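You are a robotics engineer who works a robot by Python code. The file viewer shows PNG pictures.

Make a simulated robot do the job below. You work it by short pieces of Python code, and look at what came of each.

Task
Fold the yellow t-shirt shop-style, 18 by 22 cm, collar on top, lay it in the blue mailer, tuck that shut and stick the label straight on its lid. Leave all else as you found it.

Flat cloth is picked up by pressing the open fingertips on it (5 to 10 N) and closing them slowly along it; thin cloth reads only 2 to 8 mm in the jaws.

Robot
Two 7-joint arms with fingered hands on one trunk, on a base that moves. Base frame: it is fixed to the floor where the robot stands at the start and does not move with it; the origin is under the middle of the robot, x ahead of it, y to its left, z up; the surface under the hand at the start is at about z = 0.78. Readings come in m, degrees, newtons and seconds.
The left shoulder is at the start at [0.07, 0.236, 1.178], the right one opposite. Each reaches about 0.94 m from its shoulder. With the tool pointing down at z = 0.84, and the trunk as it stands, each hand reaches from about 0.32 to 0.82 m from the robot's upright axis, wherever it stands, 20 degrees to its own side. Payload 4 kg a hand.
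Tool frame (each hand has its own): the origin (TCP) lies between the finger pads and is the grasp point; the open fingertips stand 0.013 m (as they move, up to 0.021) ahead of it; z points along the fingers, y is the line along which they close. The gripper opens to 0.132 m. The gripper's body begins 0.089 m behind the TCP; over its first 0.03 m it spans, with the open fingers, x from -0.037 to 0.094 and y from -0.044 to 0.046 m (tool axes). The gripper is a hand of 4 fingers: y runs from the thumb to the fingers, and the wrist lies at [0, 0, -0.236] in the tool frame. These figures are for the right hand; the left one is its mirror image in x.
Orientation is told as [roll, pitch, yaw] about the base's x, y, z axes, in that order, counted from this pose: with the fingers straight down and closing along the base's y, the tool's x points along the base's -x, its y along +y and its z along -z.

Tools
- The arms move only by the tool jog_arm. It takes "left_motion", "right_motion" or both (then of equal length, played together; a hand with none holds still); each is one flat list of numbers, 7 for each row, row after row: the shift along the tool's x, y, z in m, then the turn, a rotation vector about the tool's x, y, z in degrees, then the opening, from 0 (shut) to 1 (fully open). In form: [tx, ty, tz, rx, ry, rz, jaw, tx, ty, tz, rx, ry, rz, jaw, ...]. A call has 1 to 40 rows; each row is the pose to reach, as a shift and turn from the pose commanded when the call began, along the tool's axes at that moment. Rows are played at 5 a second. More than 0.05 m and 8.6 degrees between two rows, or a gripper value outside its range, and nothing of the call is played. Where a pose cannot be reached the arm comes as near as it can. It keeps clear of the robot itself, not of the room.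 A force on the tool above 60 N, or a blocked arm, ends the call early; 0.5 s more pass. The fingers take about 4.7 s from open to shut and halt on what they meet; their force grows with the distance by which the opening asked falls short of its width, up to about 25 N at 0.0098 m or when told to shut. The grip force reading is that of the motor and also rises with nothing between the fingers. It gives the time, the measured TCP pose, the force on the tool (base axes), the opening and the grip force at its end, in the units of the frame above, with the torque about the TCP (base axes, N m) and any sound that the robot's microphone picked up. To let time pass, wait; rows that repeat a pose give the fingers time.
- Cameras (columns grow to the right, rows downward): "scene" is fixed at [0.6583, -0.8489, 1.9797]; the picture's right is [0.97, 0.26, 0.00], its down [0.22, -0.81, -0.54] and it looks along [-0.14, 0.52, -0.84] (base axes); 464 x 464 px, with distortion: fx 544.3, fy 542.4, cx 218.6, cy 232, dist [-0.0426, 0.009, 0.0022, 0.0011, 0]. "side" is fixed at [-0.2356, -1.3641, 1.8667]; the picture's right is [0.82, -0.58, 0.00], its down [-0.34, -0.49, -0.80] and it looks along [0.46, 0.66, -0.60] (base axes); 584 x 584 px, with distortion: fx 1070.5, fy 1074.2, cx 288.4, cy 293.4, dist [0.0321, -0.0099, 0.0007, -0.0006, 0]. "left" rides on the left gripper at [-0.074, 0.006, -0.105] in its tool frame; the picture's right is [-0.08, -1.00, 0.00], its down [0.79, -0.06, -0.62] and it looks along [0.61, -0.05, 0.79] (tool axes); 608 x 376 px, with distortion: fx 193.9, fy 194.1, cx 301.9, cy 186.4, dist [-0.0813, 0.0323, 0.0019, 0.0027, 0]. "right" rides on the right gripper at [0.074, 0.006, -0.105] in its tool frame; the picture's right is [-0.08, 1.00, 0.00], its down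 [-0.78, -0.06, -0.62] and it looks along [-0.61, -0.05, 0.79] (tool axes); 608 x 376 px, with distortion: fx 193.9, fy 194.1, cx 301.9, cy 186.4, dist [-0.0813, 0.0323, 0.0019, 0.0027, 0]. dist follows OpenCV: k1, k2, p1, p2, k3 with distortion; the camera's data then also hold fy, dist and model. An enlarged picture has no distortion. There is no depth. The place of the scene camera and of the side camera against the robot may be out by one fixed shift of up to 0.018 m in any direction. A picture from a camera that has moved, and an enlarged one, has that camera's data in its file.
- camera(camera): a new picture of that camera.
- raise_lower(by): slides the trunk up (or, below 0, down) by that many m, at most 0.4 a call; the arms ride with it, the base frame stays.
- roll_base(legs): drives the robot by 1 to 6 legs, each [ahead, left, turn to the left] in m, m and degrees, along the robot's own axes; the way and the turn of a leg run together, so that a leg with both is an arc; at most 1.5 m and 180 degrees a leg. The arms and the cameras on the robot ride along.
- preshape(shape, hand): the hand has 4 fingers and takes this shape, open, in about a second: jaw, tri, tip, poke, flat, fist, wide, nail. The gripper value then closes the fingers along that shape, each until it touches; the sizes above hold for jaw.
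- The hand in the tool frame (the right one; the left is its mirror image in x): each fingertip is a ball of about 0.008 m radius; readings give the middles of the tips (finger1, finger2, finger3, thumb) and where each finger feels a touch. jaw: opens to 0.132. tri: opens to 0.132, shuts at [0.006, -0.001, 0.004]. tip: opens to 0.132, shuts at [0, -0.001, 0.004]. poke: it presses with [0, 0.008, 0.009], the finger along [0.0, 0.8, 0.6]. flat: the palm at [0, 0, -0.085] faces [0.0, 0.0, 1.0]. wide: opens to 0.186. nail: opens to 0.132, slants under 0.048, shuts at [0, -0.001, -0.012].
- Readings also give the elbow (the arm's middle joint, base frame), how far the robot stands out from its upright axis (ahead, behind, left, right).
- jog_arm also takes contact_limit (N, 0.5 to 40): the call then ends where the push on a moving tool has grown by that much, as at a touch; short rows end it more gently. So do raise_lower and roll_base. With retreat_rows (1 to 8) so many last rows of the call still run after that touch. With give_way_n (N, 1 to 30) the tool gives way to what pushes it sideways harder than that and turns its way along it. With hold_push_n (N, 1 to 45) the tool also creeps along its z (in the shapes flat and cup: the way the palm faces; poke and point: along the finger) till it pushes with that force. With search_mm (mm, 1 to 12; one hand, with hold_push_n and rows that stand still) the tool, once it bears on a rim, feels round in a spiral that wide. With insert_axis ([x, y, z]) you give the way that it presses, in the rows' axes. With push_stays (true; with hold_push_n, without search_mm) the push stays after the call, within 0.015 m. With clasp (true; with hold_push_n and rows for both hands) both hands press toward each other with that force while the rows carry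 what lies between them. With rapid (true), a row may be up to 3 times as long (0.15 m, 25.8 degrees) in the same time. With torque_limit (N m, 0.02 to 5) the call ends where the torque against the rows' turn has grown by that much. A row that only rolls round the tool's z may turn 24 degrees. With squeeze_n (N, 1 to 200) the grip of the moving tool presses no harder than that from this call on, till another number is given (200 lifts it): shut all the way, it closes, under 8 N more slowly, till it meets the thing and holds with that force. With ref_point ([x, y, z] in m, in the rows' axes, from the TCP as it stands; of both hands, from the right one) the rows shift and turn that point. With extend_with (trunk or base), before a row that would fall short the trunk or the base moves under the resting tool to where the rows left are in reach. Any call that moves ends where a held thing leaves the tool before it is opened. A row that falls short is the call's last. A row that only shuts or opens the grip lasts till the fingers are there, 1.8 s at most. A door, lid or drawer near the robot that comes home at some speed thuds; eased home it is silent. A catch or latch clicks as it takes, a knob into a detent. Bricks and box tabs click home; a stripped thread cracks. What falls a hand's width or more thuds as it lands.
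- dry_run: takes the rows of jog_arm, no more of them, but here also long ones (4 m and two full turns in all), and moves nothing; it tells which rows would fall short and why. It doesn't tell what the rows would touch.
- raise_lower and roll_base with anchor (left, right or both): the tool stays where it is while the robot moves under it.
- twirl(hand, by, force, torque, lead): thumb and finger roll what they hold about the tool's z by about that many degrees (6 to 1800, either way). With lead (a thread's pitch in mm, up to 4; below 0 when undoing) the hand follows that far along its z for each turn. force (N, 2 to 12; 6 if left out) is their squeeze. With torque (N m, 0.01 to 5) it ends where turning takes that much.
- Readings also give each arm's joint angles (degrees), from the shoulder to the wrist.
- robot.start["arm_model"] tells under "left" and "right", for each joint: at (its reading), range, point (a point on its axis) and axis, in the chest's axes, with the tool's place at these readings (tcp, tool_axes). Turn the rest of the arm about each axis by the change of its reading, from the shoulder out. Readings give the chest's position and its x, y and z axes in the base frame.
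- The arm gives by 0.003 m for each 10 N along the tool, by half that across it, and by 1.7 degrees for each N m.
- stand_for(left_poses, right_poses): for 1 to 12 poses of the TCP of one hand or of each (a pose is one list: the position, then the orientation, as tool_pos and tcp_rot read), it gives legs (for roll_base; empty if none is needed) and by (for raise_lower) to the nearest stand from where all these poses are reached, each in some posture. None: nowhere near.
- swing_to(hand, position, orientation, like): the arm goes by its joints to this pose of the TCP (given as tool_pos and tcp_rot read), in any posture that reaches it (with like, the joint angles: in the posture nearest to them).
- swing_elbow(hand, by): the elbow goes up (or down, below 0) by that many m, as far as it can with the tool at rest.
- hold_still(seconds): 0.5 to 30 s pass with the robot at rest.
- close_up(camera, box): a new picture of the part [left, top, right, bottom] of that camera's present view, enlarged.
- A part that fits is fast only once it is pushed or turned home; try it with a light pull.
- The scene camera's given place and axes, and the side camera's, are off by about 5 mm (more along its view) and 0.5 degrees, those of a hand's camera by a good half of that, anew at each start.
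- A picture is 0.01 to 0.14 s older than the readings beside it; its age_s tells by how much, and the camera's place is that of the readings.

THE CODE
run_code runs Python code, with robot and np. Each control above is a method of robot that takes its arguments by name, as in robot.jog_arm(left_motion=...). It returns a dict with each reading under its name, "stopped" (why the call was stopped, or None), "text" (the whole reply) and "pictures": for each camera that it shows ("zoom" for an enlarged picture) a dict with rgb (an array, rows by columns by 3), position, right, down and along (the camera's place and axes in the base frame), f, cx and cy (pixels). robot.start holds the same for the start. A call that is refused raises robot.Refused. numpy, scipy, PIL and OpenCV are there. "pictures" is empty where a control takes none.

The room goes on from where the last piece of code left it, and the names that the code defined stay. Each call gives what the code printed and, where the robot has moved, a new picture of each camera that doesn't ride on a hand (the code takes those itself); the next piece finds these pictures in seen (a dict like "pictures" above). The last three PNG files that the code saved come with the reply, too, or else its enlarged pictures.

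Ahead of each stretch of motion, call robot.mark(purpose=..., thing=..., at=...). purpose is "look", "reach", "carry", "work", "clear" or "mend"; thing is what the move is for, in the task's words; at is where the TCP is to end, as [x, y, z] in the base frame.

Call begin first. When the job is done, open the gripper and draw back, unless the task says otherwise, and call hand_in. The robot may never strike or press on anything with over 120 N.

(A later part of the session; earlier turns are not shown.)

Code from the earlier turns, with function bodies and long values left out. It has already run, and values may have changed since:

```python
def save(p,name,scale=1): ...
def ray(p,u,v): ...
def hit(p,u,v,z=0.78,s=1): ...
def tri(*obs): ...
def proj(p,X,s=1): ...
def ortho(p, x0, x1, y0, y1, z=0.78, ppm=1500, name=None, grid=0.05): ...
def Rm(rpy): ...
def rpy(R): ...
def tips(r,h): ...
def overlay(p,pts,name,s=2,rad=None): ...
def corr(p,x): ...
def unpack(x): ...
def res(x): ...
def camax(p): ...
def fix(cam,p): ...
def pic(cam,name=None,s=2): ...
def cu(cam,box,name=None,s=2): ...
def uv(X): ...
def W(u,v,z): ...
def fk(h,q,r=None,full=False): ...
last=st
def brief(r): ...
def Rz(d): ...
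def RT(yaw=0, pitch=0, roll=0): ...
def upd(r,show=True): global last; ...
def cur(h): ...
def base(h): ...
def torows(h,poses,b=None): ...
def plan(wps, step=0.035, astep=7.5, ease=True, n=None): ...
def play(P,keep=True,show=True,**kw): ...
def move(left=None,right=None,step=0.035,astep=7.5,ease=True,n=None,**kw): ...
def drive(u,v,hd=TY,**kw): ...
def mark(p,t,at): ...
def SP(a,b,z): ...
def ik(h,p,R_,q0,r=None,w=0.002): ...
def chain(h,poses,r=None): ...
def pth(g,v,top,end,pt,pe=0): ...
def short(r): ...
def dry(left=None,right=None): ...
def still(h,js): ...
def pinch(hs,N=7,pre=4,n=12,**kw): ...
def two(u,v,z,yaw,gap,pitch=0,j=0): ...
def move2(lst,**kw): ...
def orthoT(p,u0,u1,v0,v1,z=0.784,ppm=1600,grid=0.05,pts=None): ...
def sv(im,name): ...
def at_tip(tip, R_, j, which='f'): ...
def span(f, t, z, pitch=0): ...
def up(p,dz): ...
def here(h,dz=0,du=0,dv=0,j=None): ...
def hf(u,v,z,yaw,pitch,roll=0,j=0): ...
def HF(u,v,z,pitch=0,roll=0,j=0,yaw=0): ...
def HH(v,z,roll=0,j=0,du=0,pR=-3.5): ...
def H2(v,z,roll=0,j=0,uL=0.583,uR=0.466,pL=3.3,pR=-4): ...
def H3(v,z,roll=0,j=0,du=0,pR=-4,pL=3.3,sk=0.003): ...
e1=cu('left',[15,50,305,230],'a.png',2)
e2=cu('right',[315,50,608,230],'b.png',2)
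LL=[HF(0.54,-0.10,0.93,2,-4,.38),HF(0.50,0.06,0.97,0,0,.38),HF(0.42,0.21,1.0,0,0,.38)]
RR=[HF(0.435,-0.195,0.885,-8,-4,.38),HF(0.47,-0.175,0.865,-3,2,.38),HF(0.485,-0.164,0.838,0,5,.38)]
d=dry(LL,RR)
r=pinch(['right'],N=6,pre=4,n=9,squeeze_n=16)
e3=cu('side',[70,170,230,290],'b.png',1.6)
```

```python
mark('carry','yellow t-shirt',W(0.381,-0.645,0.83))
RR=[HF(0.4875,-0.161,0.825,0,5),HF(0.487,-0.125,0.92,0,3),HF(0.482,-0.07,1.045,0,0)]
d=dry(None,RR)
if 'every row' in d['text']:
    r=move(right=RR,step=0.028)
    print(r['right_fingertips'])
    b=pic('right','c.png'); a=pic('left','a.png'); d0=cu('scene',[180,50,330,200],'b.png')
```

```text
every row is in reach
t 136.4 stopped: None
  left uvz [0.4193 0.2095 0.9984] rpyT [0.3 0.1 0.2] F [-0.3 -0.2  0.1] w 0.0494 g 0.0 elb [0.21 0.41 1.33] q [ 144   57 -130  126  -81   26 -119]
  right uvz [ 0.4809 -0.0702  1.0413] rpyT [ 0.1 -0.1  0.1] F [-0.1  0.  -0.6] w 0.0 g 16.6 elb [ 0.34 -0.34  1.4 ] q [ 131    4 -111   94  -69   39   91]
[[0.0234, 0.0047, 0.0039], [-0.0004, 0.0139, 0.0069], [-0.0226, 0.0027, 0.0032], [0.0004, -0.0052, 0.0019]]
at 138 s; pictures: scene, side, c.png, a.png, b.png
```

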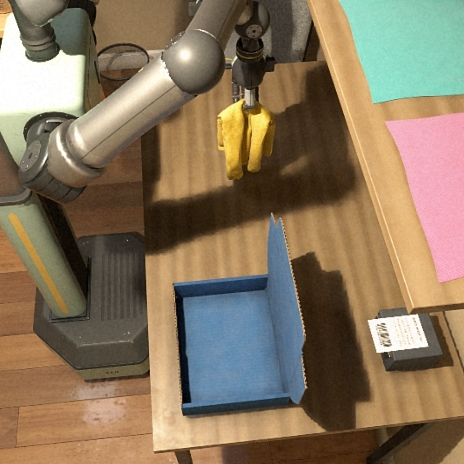

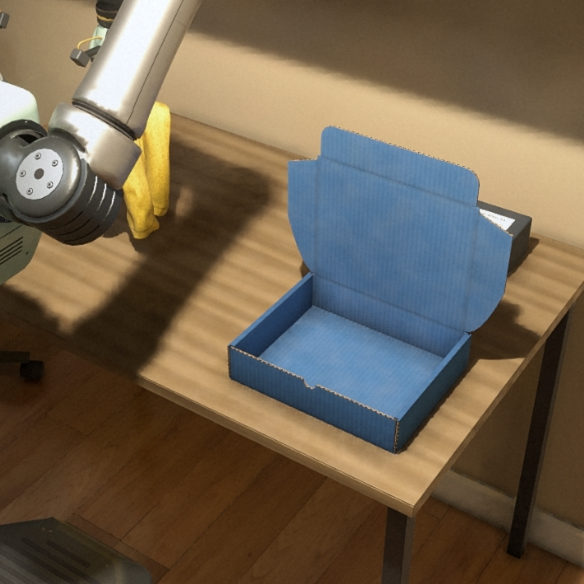

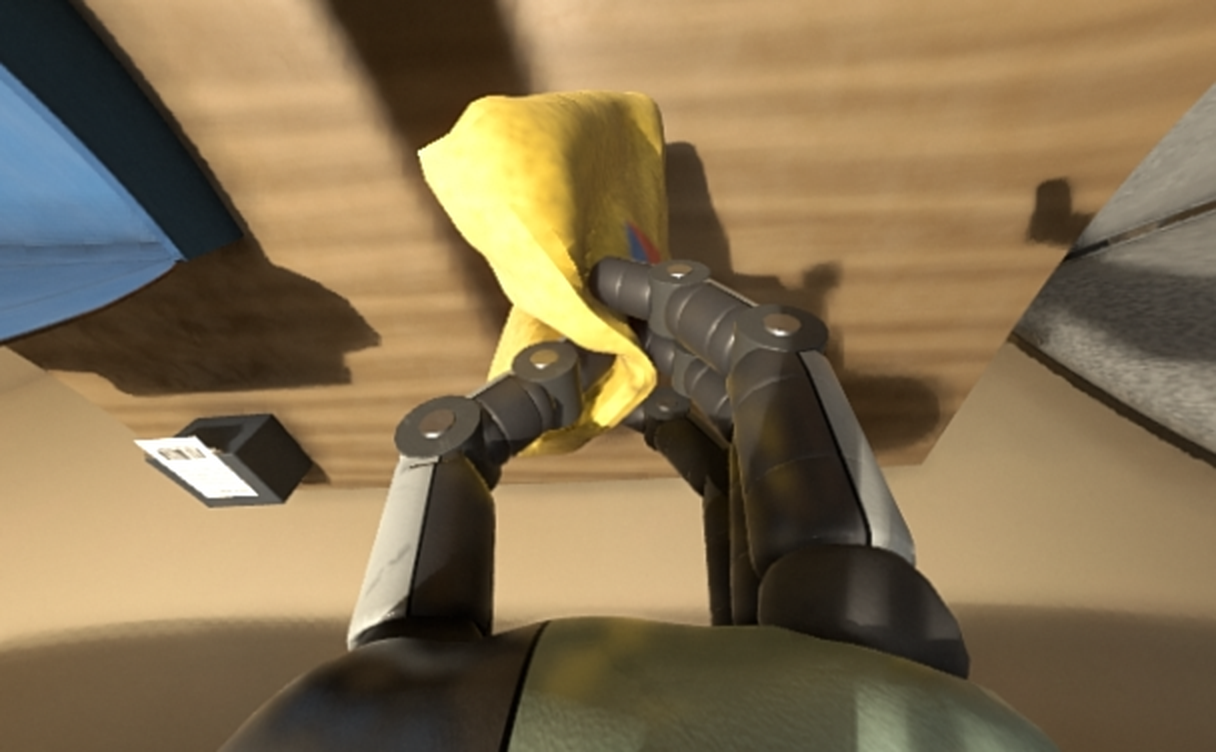

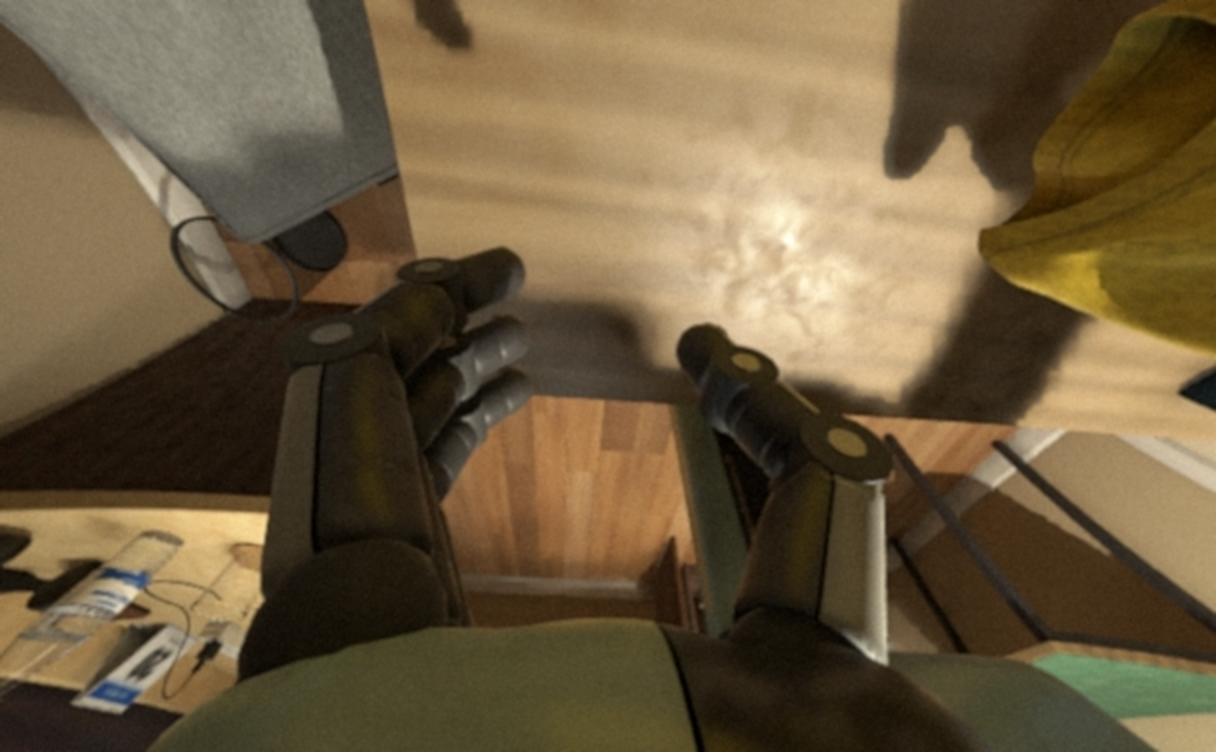

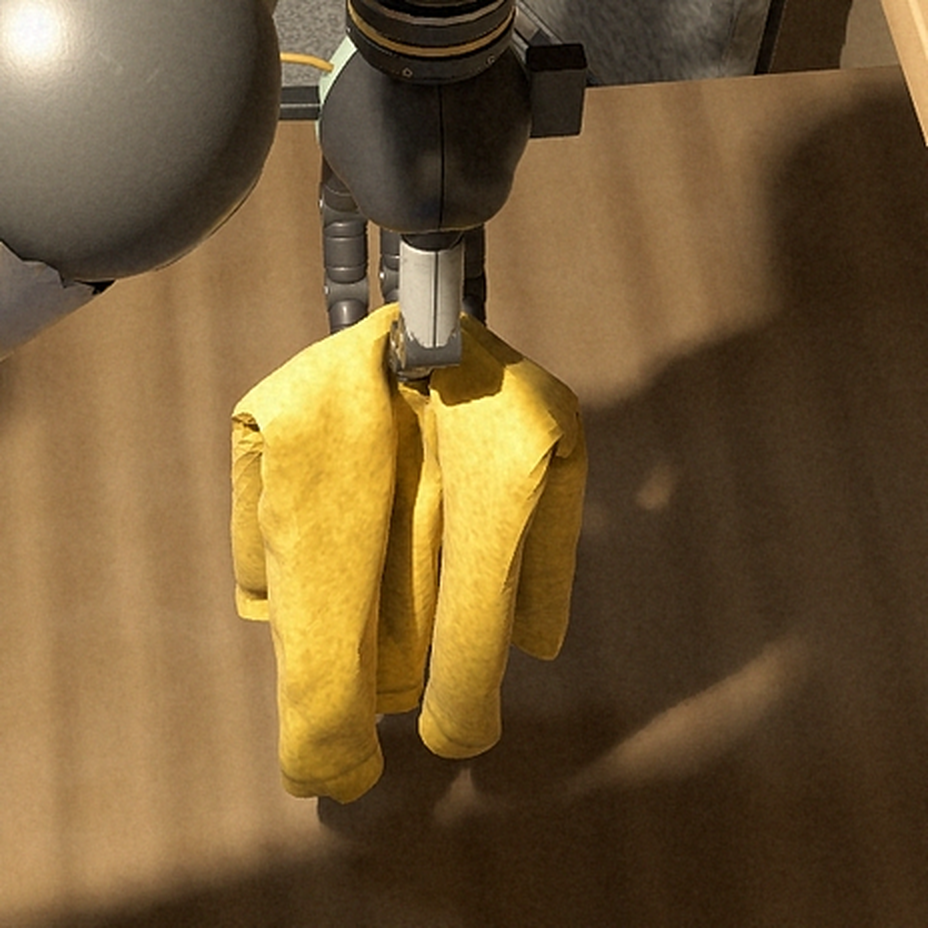

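```python
e3=cu('side',[80,90,240,250],'c.png',1.6)
e1=cu('left',[460,0,608,200],'a.png',1.6)
e2=cu('right',[180,20,380,240],'b.png',1.6)
```

```text
at 139 s; pictures: c.png, a.png, b.png
```

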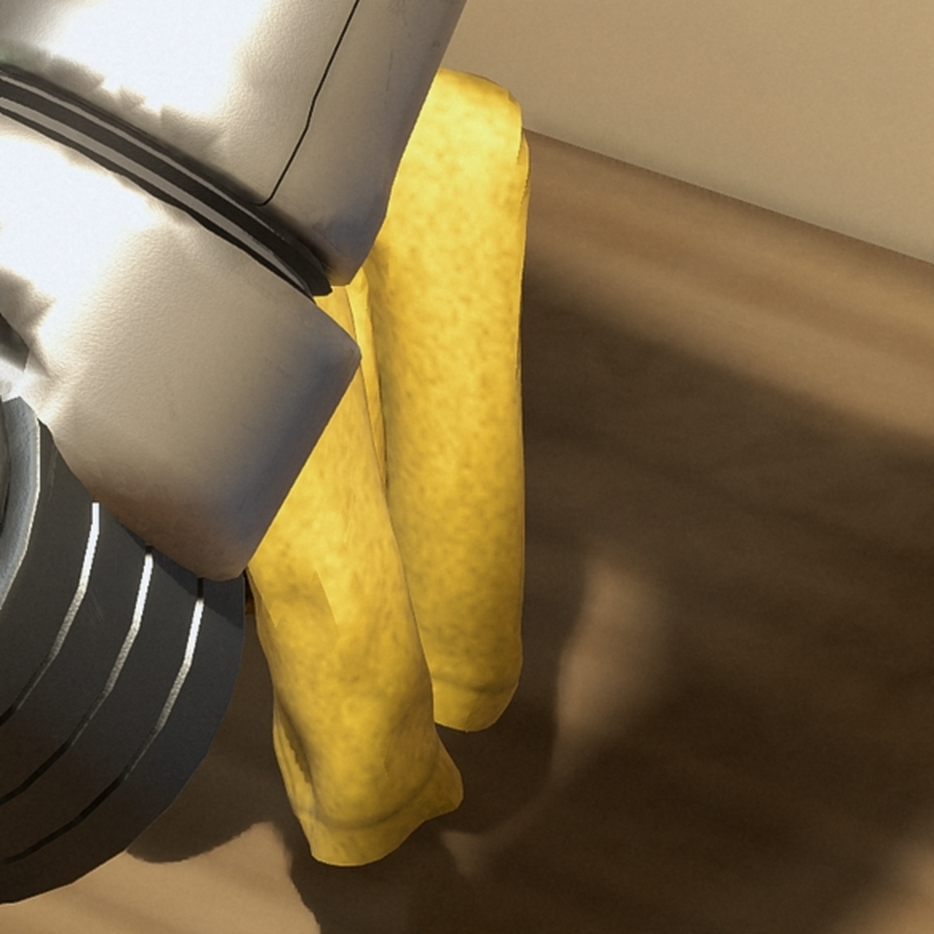

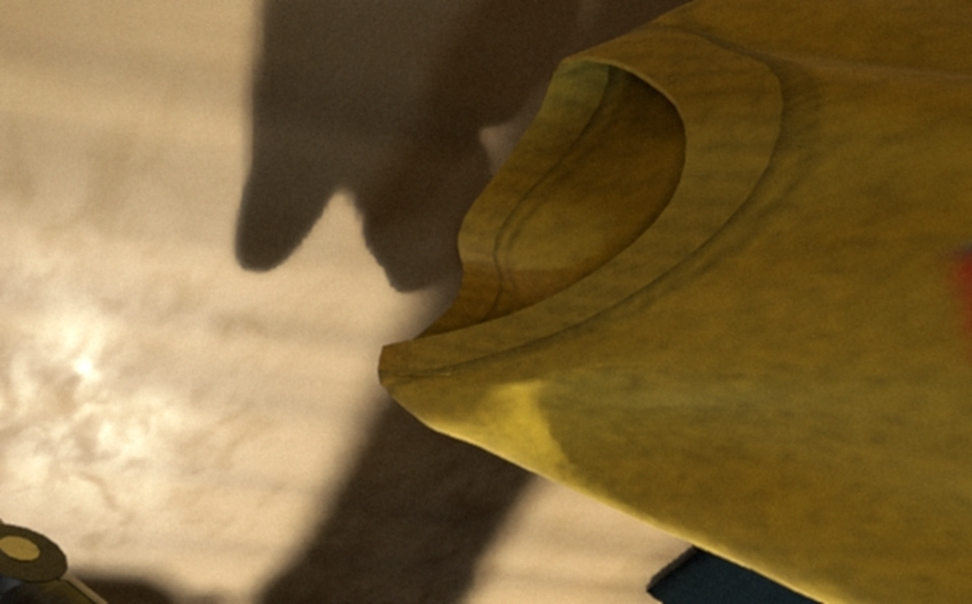

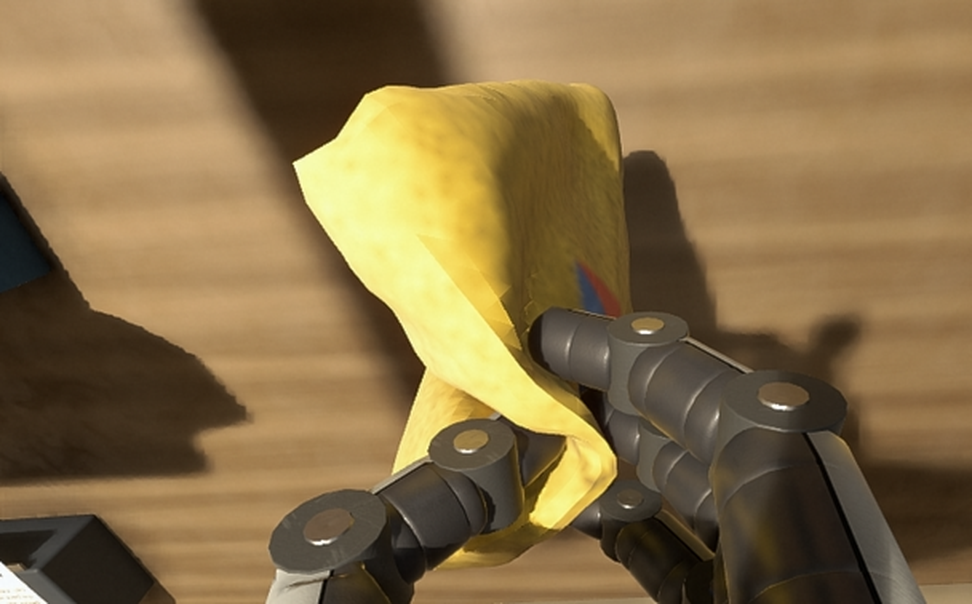

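```python
p_s=pic('scene','s.png',2); p_d=pic('side','d.png',2)
print(last['text'][:1500])
```

```text
clock: 136.4
left_tool_pos: [0.3164, 0.3459, 0.9984]
left_tcp_rot: [0.3, 0.1, 21.2]
left_contact_force: [-0.2, -0.3, 0.1]
left_wrist_torque: [0.05, -0.04, 0.0]
left_gripper_width: 0.0494
left_gripper_force: 0.0
left_shape: jaw
left_fingertips: [[-0.023, 0.0327, 0.0049], [-0.0005, 0.0327, 0.005], [0.0229, 0.0329, 0.0051], [0.0004, -0.0348, 0.0038]]
left_joint angles: [143.8, 57.4, -130.0, 125.9, -81.3, 25.5, -119.2]
left_elbow: [0.049, 0.4561, 1.333]
right_tool_pos: [0.4741, 0.1068, 1.0413]
right_tcp_rot: [0.1, -0.1, 21.1]
right_contact_force: [-0.1, 0.0, -0.6]
right_wrist_torque: [0.01, -0.01, 0.0]
right_gripper_width: 0.0
right_gripper_force: 16.6
right_shape: jaw
right_fingertips: [[0.0234, 0.0047, 0.0039], [-0.0004, 0.0139, 0.0069], [-0.0226, 0.0027, 0.0032], [0.0004, -0.0052, 0.0019]]
right_joint angles: [131.1, 3.6, -110.9, 94.3, -68.6, 39.2, 90.6]
right_elbow: [0.437, -0.1911, 1.398]
right joints allow a turn about the tool's z of: [80.0, -290.0]
trunk travel left (down, up): [-0.656, 0.284]
robot x, y, heading: [0.0404, -0.0996, 20.8]
stands out: [0.52, 0.29, 0.6, 0.3]
chest position: [0.0416, -0.0966, 1.1772]
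chest axes: [[0.9341, 0.357, -0.0034], [-0.357, 0.9341, -0.0013], [0.0027, 0.0024, 1.0]]
at 139 s; pictures: s.png, d.png
```

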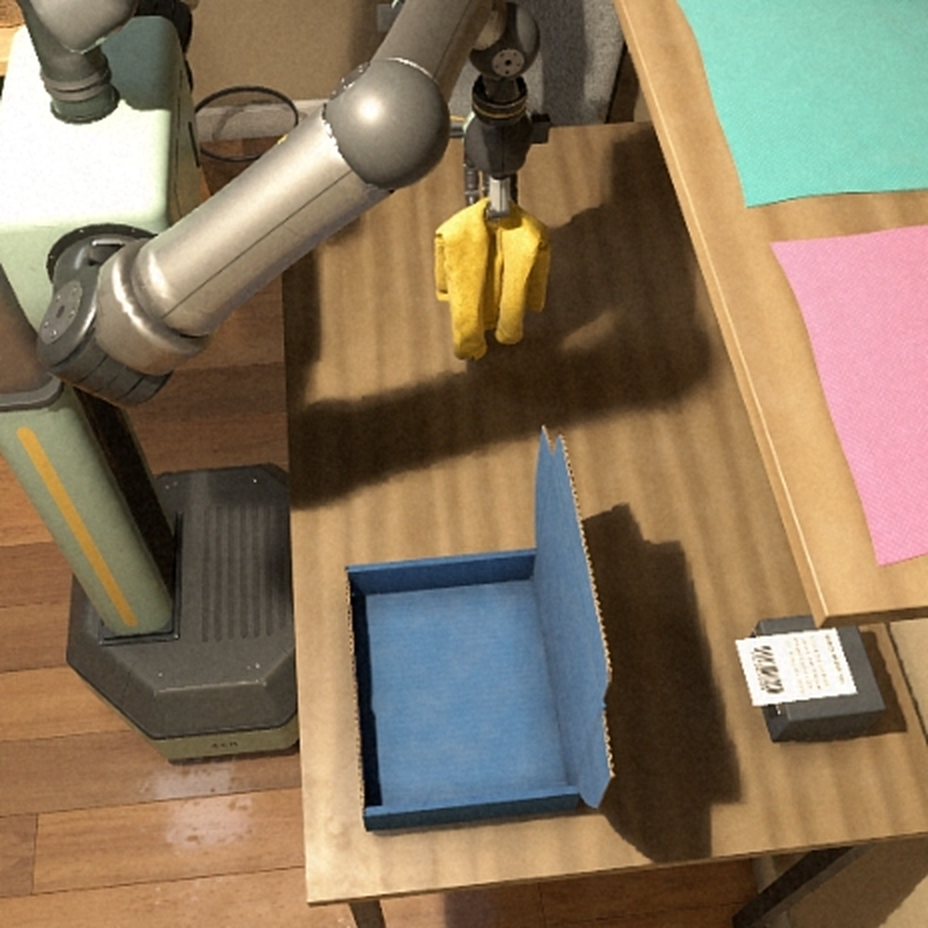

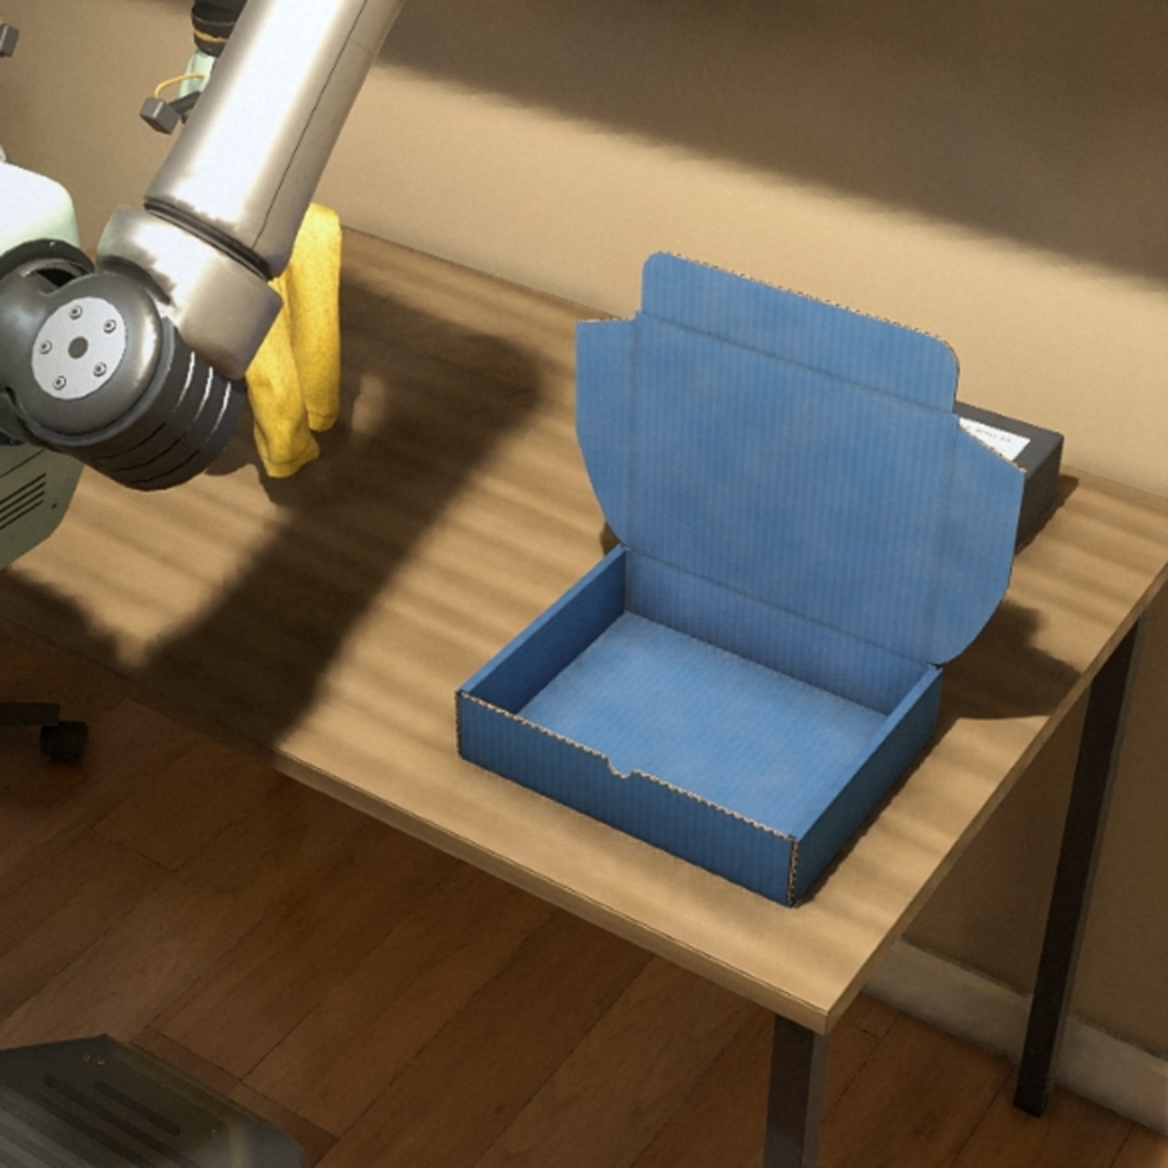

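```python
f0=cu('scene',[195,80,300,185],'a.png',2)
f1=pic('left','b.png',2)
f2=pic('right','c.png',2)
print(uv(f0['position']),uv(f1['position']),uv(f2['position']), uv(p_d['position']))
```

```text
[ 0.3159 -1.0132  1.9703] [0.4932 0.2159 1.1063] [ 0.4072 -0.0671  1.1463] [-0.7012 -1.1758  1.8581]
at 139 s; pictures: a.png, b.png, c.png
```

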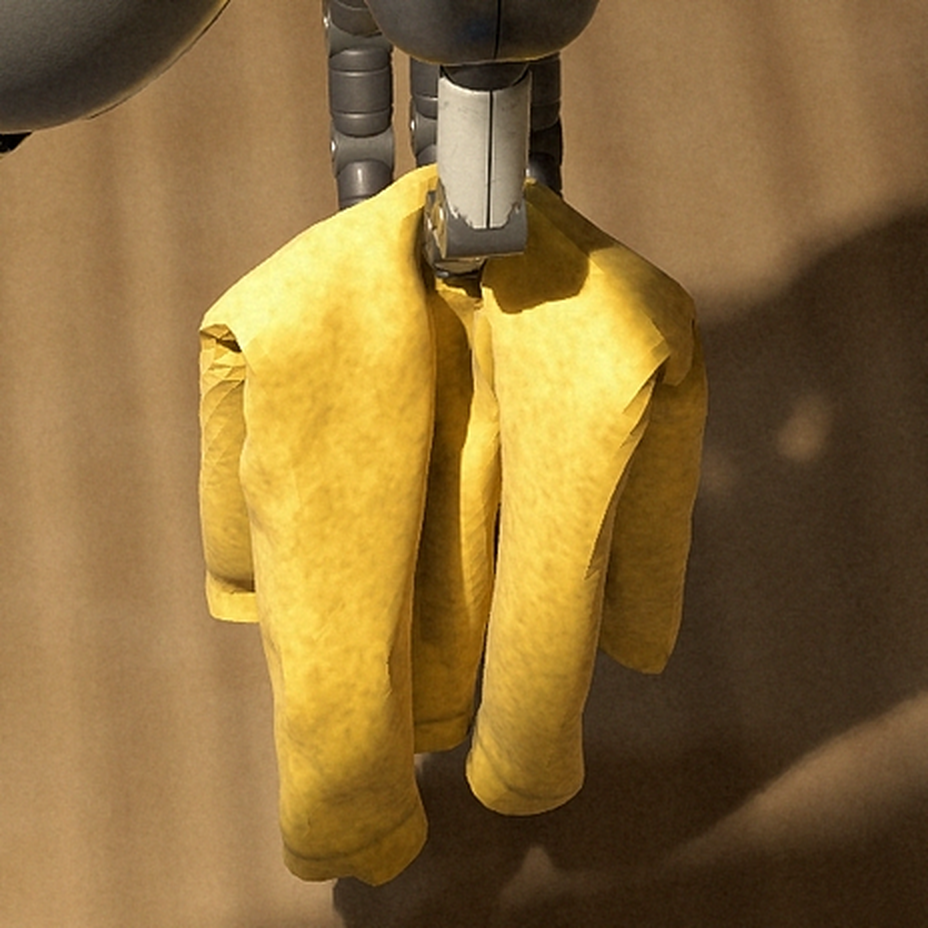

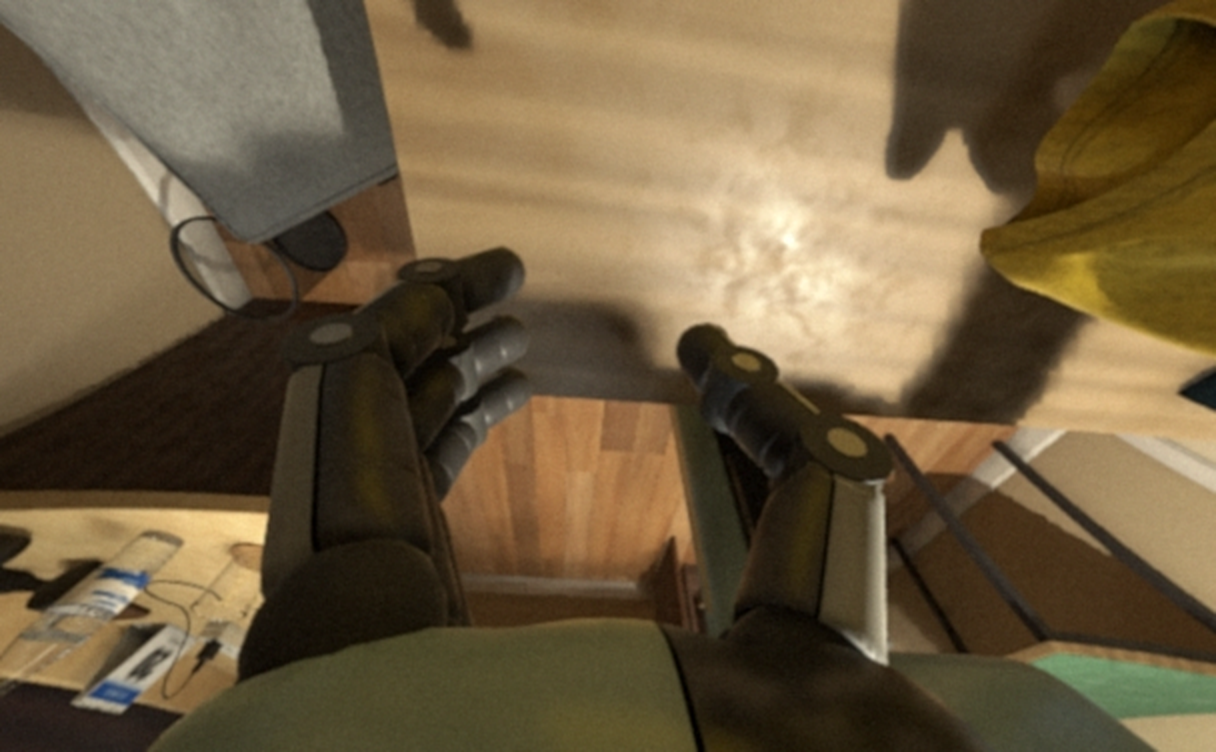

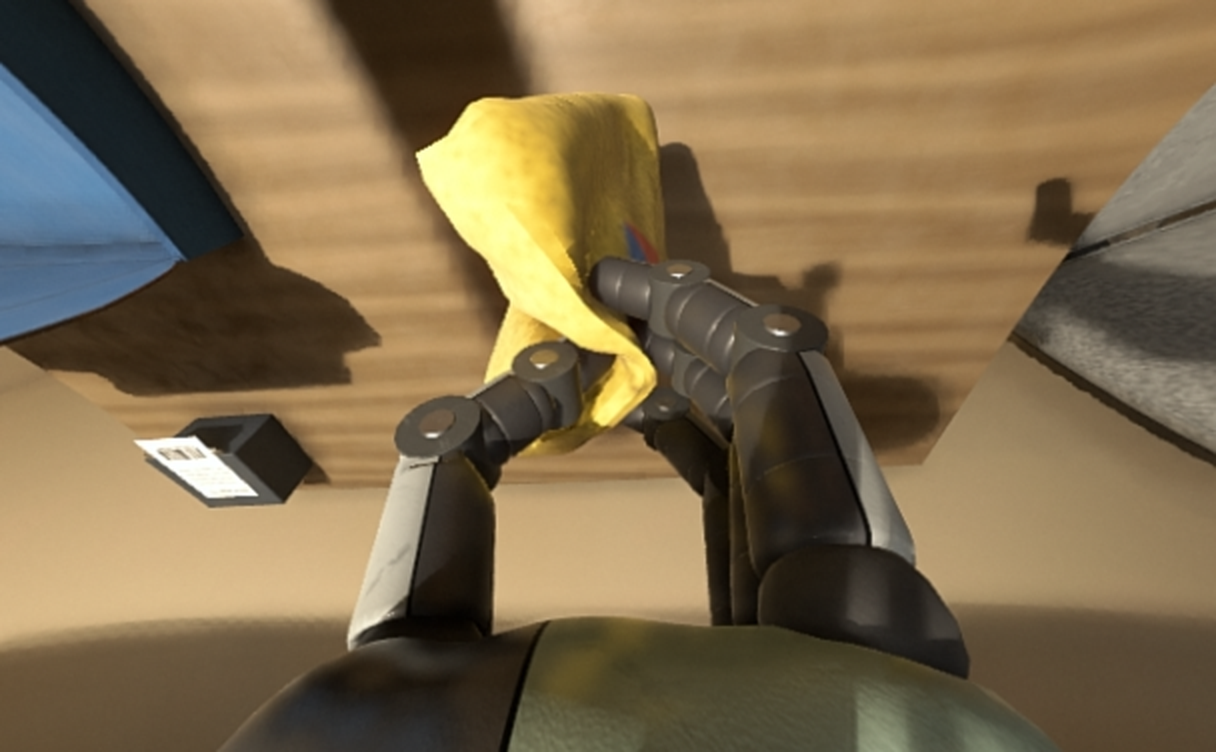

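```python
f3=cu('side',[90,95,240,245],'a.png',1.6)
f4=cu('left',[420,0,608,188],'b.png',2)
print(f3['rgb'].shape,f4['rgb'].shape)
```

```text
(584, 584, 3) (378, 608, 3)
at 139 s; pictures: a.png, b.png
```

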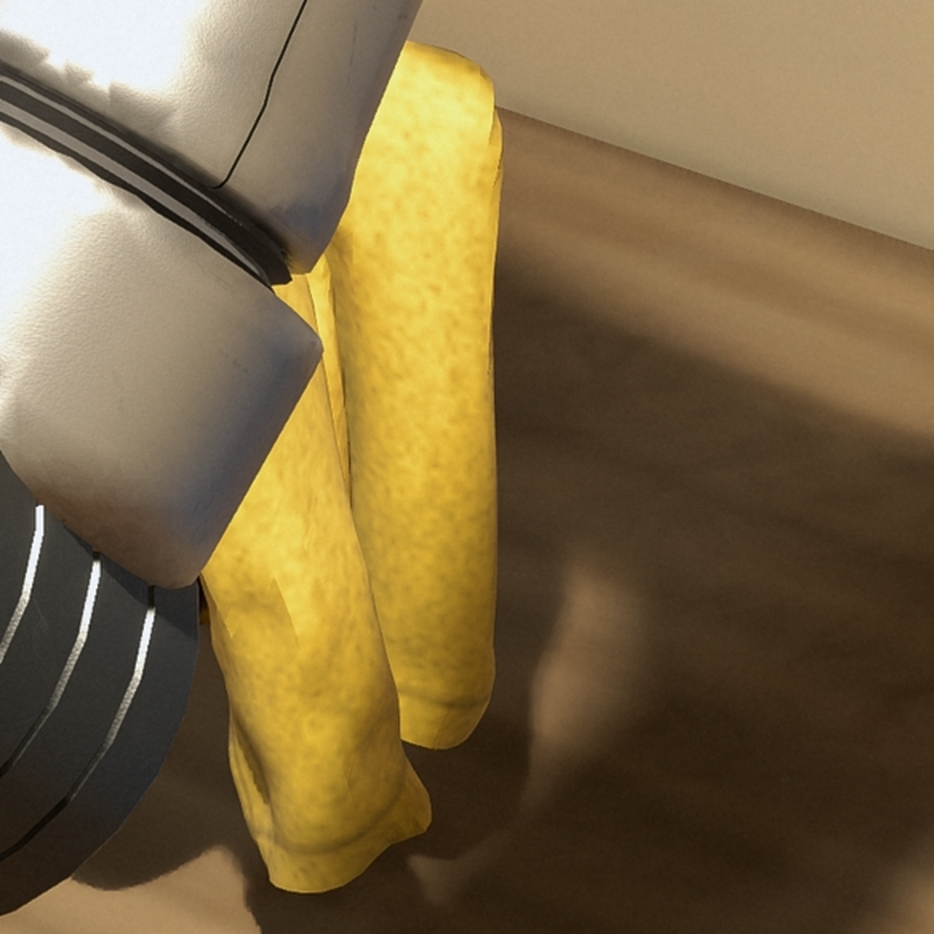

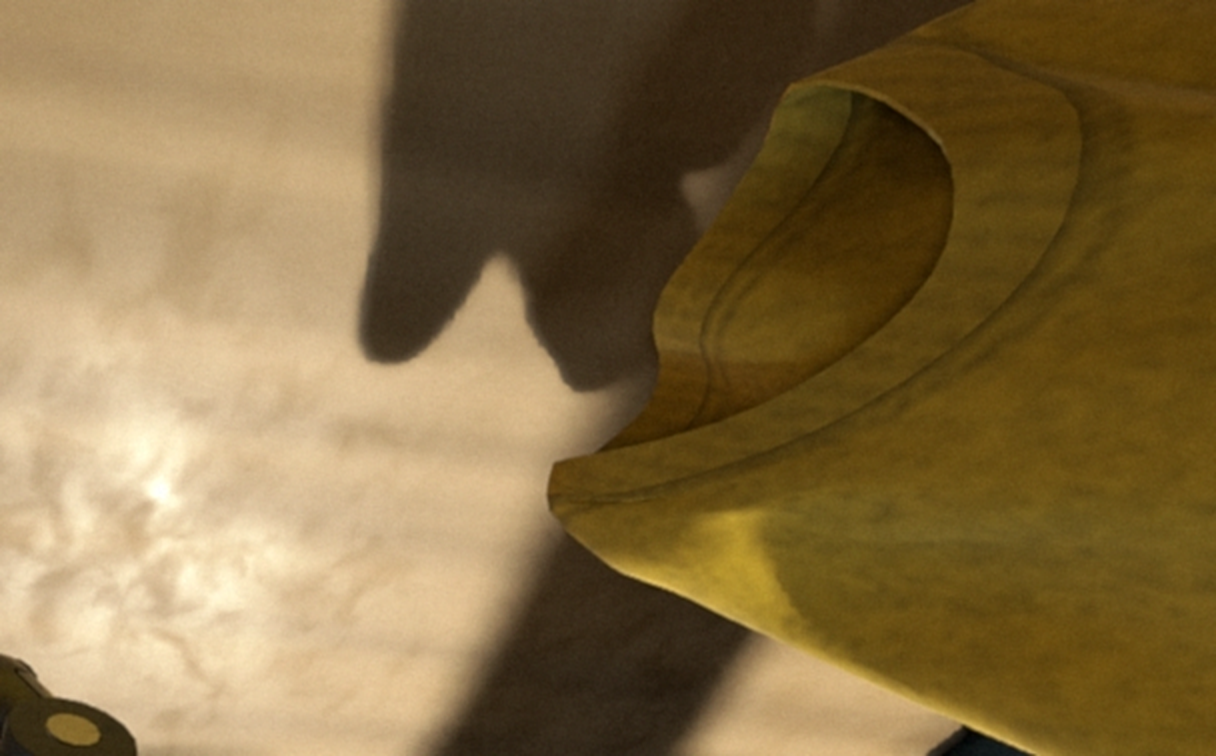

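```python
for nm,o1,o2 in [('near lobe outer',(290,872),(310,890)),('near lobe tip',(380,884),(428,825)),('far lobe',(530,814),(450,748)),('far corner',(668,350),(492,120)),('far corner2',(690,300),(470,60))]:
    X,res=tri((f0,*o1,2),(f3,*o2,1.6)); print(nm,uv(X),res)
X,res=tri((f0,215,620,2),(f4,552,490,2)); print('near shoulder',uv(X),res)
X,res=tri((f0,215,330,2),(f2,420,153,2)); print('near fold corner',uv(X),res)
X,res=tri((f0,245,350,2),(f2,420,153,2)); print('near fold corner',uv(X),res)
for z in (0.83,0.85,0.87):
    print(z,[uv(hit(f0,*q,z,2))[:2].round(3) for q in [(215,620),(660,670),(445,748)]])
```

```text
near lobe outer [ 0.4308 -0.1265  0.8319] [0.0015, 0.0015]
near lobe tip [ 0.4554 -0.1484  0.8489] [0.0004, 0.0004]
far lobe [ 0.5058 -0.1146  0.8344] [0.001, 0.001]
far corner [ 0.534  -0.1163  1.0242] [0.0044, 0.0044]
far corner2 [ 0.5403 -0.1064  1.035 ] [0.0024, 0.0024]
near shoulder [ 0.423  -0.0463  0.853 ] [0.0062, 0.0062]
near fold corner [ 0.4133 -0.1116  1.0465] [0.0034, 0.0034]
near fold corner [ 0.4175 -0.1144  1.0407] [0.0002, 0.0002]
0.83 [array([ 0.419, -0.025]), array([ 0.555, -0.06 ]), array([ 0.484, -0.084])]
0.85 [array([ 0.417, -0.042]), array([ 0.551, -0.077]), array([ 0.481, -0.1  ])]
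0.87 [array([ 0.415, -0.06 ]), array([ 0.547, -0.093]), array([ 0.478, -0.116])]
at 139 s; pictures: none, as the robot has not moved
```

```python
wp=[HF(0.475,-0.165,1.025,0,-24),HF(0.472,-0.205,0.992,0,-35),HF(0.47,-0.17,0.952,0,-35),HF(0.47,-0.11,0.898,0,-32),HF(0.47,-0.035,0.83,0,-22)]
d=dry(right=wp); print(d['text'][:400])
if 'every row' in d['text']:
    mark('mend','yellow t-shirt',wp[-1][0])
    move(right=wp,step=0.022)
    f0=cu('scene',[170,110,330,270],'a.png',2); f3=cu('side',[60,130,290,360],'b.png',1.6); f2=pic('right','c.png',2)
```

```text
right hand would fall short: row 4, 5 (row 4: the arm would meet the robot's body; short by 0.04 m and 1.0 degrees; no clear posture reaches the last pose from here; it does with the base 0.1 m ahead and 0.0 to the left; it does w
right hand would fall short: row 4, 5 (row 4: the arm would meet the robot's body; short by 0.04 m and 1.0 degrees; no clear posture reaches the last pose from here; it does with the base 0.1 m ahead and 0.0 to the left; it does with the tool turned by [6.0, 13.0, -4.0] degrees about the base axes; with extend_with the robot looks for a place from which the rows are in reach)
right fingertips at t
at 139 s; pictures: scene, side
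```

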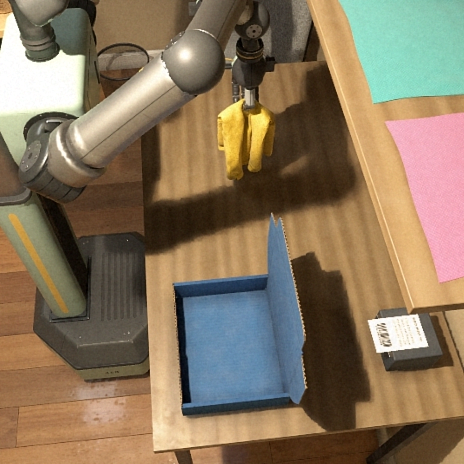

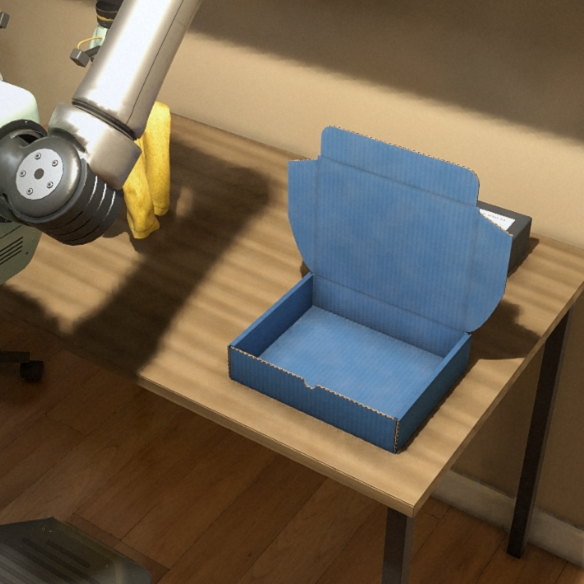

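```python
def mk(u,dv,r1,r2,r3): return [HF(0.478,-0.165+dv*0.7,1.025,0,-24),HF(u,-0.205+dv,0.992,0,-33),HF(u,-0.17+dv,0.952,0,r1),HF(u,-0.11+dv,0.898,0,r2),HF(u,-0.035+dv,0.83,0,r3)]
for args in [(0.47,-0.02,-30,-20,-5),(0.47,-0.02,-28,-15,0),(0.48,-0.03,-30,-22,-8),(0.48,-0.02,-25,-12,5)]:
    wp=mk(*args); d=robot.dry_run(right_motion=torows('right',wp)); print(args,d['text'][:140])
```

```text
(0.47, -0.02, -30, -20, -5) every row is in reach
right fingertips at the last pose, as now bent (base frame): [[0.435, 0.112, 0.822], [0.454, 0.128, 0.818], [0.479, 0.
(0.47, -0.02, -28, -15, 0) every row is in reach
right fingertips at the last pose, as now bent (base frame): [[0.435, 0.112, 0.822], [0.453, 0.129, 0.819], [0.479, 0.
(0.48, -0.03, -30, -22, -8) every row is in reach
right fingertips at the last pose, as now bent (base frame): [[0.448, 0.106, 0.821], [0.467, 0.122, 0.817], [0.492, 0.
(0.48, -0.02, -25, -12, 5) every row is in reach
right fingertips at the last pose, as now bent (base frame): [[0.444, 0.116, 0.822], [0.462, 0.133, 0.82], [0.488, 0.1
at 139 s; pictures: scene, side
```

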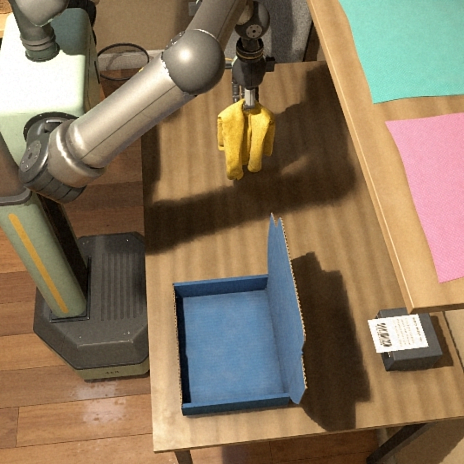

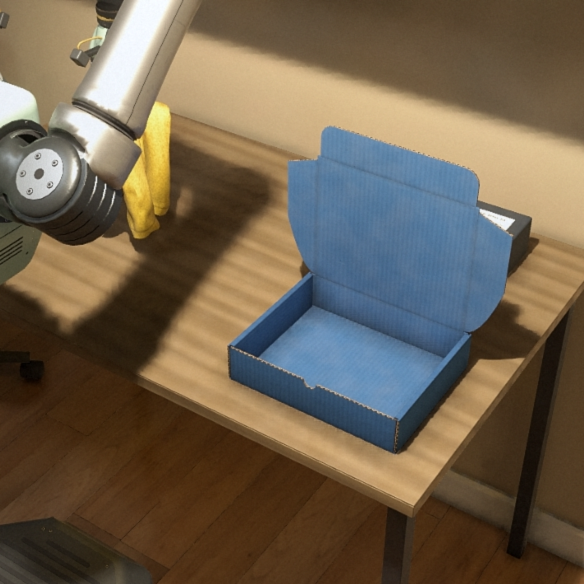

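```python
wp=mk(0.48,-0.03,-30,-22,-8)
mark('mend','yellow t-shirt',wp[-1][0])
move(right=wp,step=0.022)
f0=cu('scene',[170,110,330,270],'a.png',2); f3=cu('side',[60,130,290,360],'b.png',1.6); f2=pic('right','c.png',2)
```

```text
t 143.6 stopped: None
  left uvz [0.4191 0.21   0.9983] rpyT [0.3 0.1 0.2] F [-0.1  0.   0.2] w 0.0494 g 0.0 elb [0.21 0.41 1.33] q [ 144   57 -130  126  -81   26 -119]
  right uvz [ 0.479  -0.0657  0.8262] rpyT [-8.3 -0.2 -0. ] F [ 0.2 -0.4  0.4] w 0.0 g 15.8 elb [ 0.39 -0.26  1.28] q [ 111  -10 -124   90  -61   22   96]
at 144 s; pictures: scene, side, a.png, b.png, c.png
```

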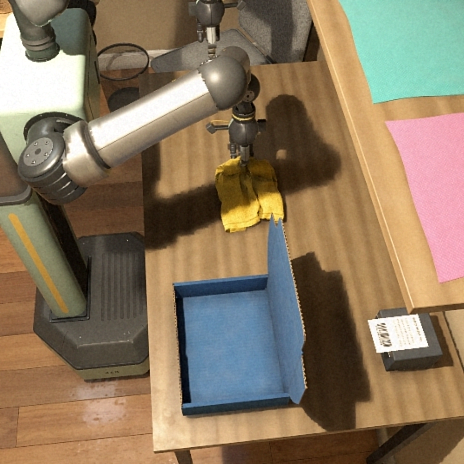

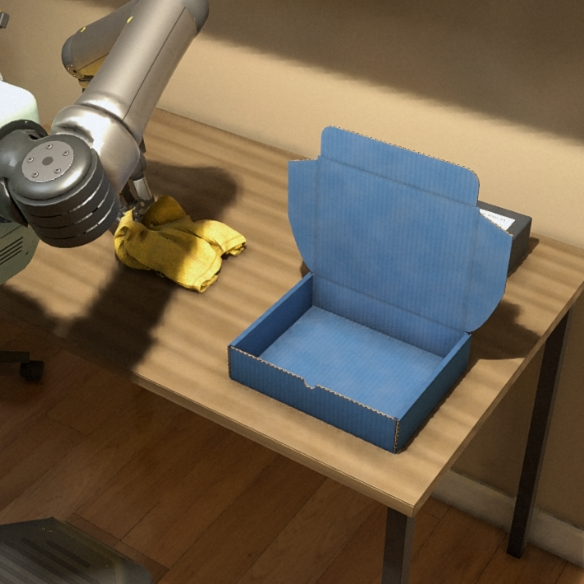

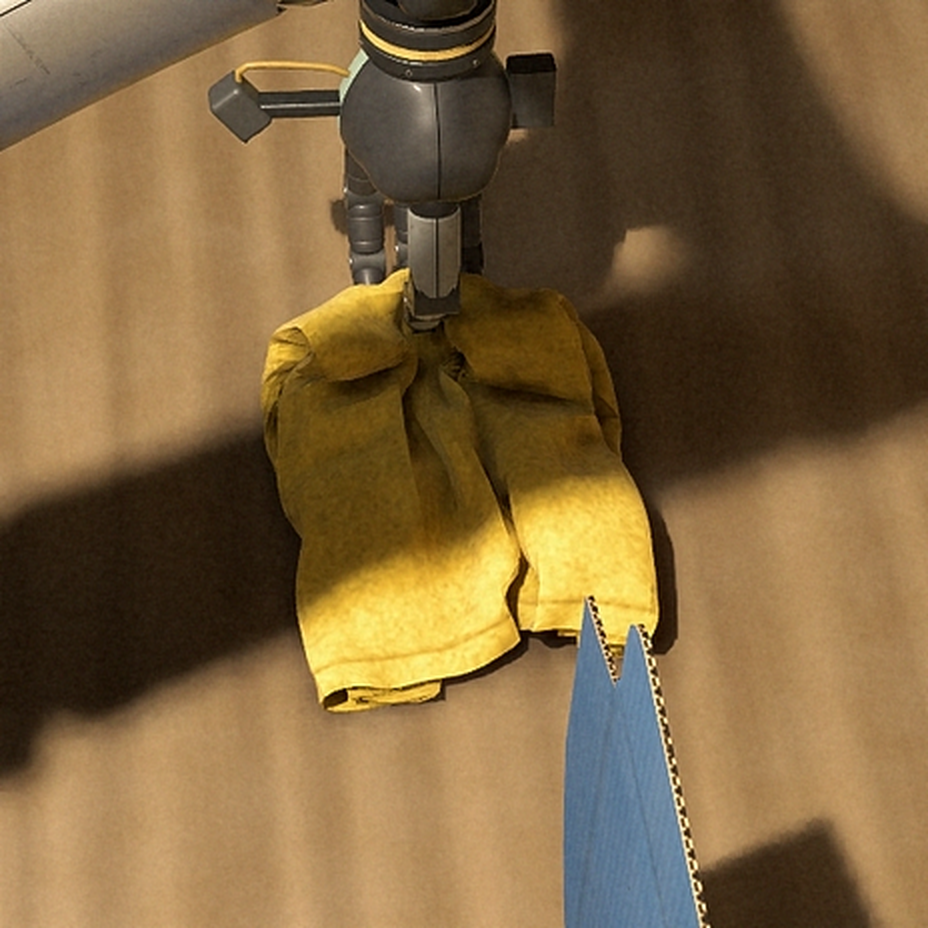

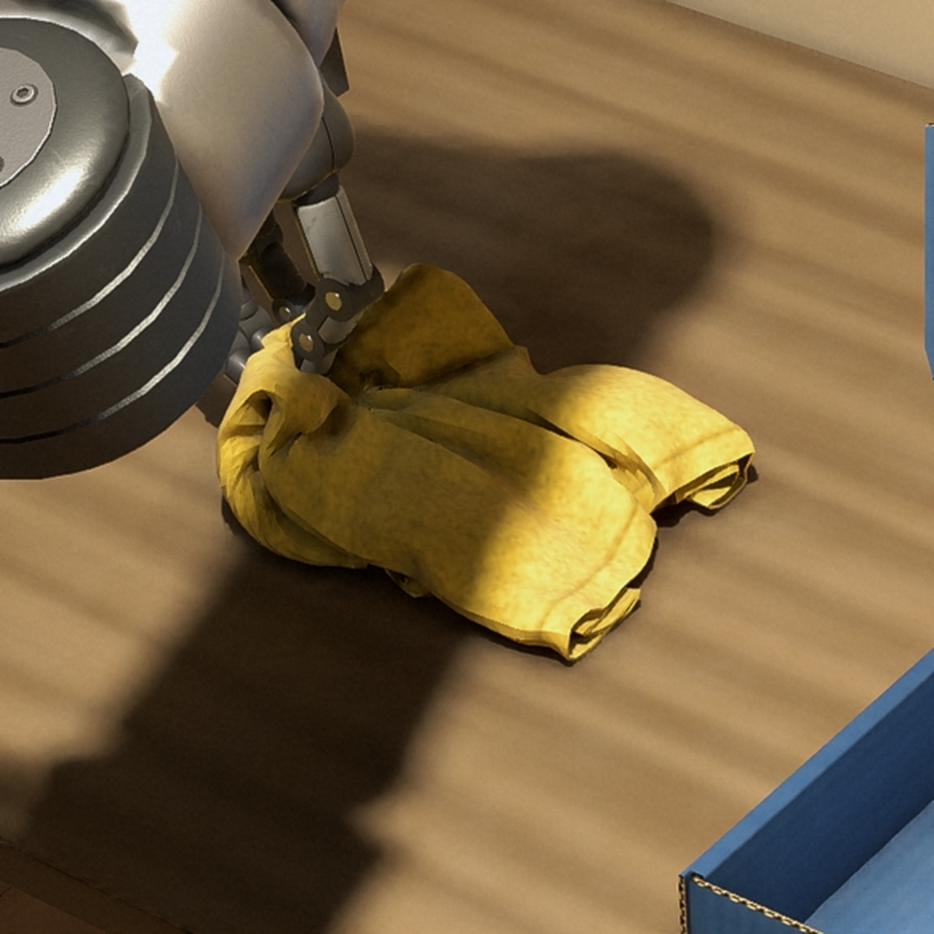

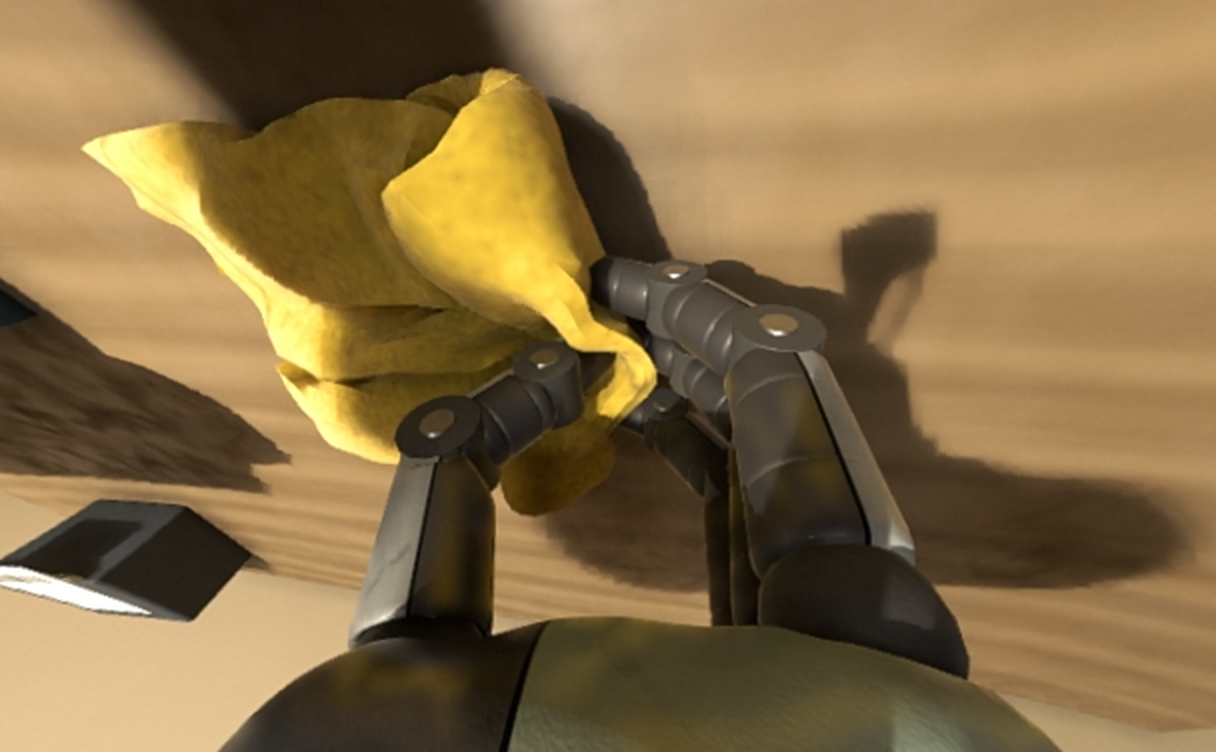

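```python
f0=cu('scene',[205,145,300,240]); f3=cu('side',[105,180,255,310],'b.png',2)
sv(orthoT(f0,0.35,0.62,-0.32,0.02,z=0.795,ppm=3000),'a.png')
f1=pic('left','c.png',2)
for q in [(572,660),(715,510),(410,592),(240,530),(360,565)]:
    pass
```

```text
at 144 s; pictures: b.png, a.png, c.png
```

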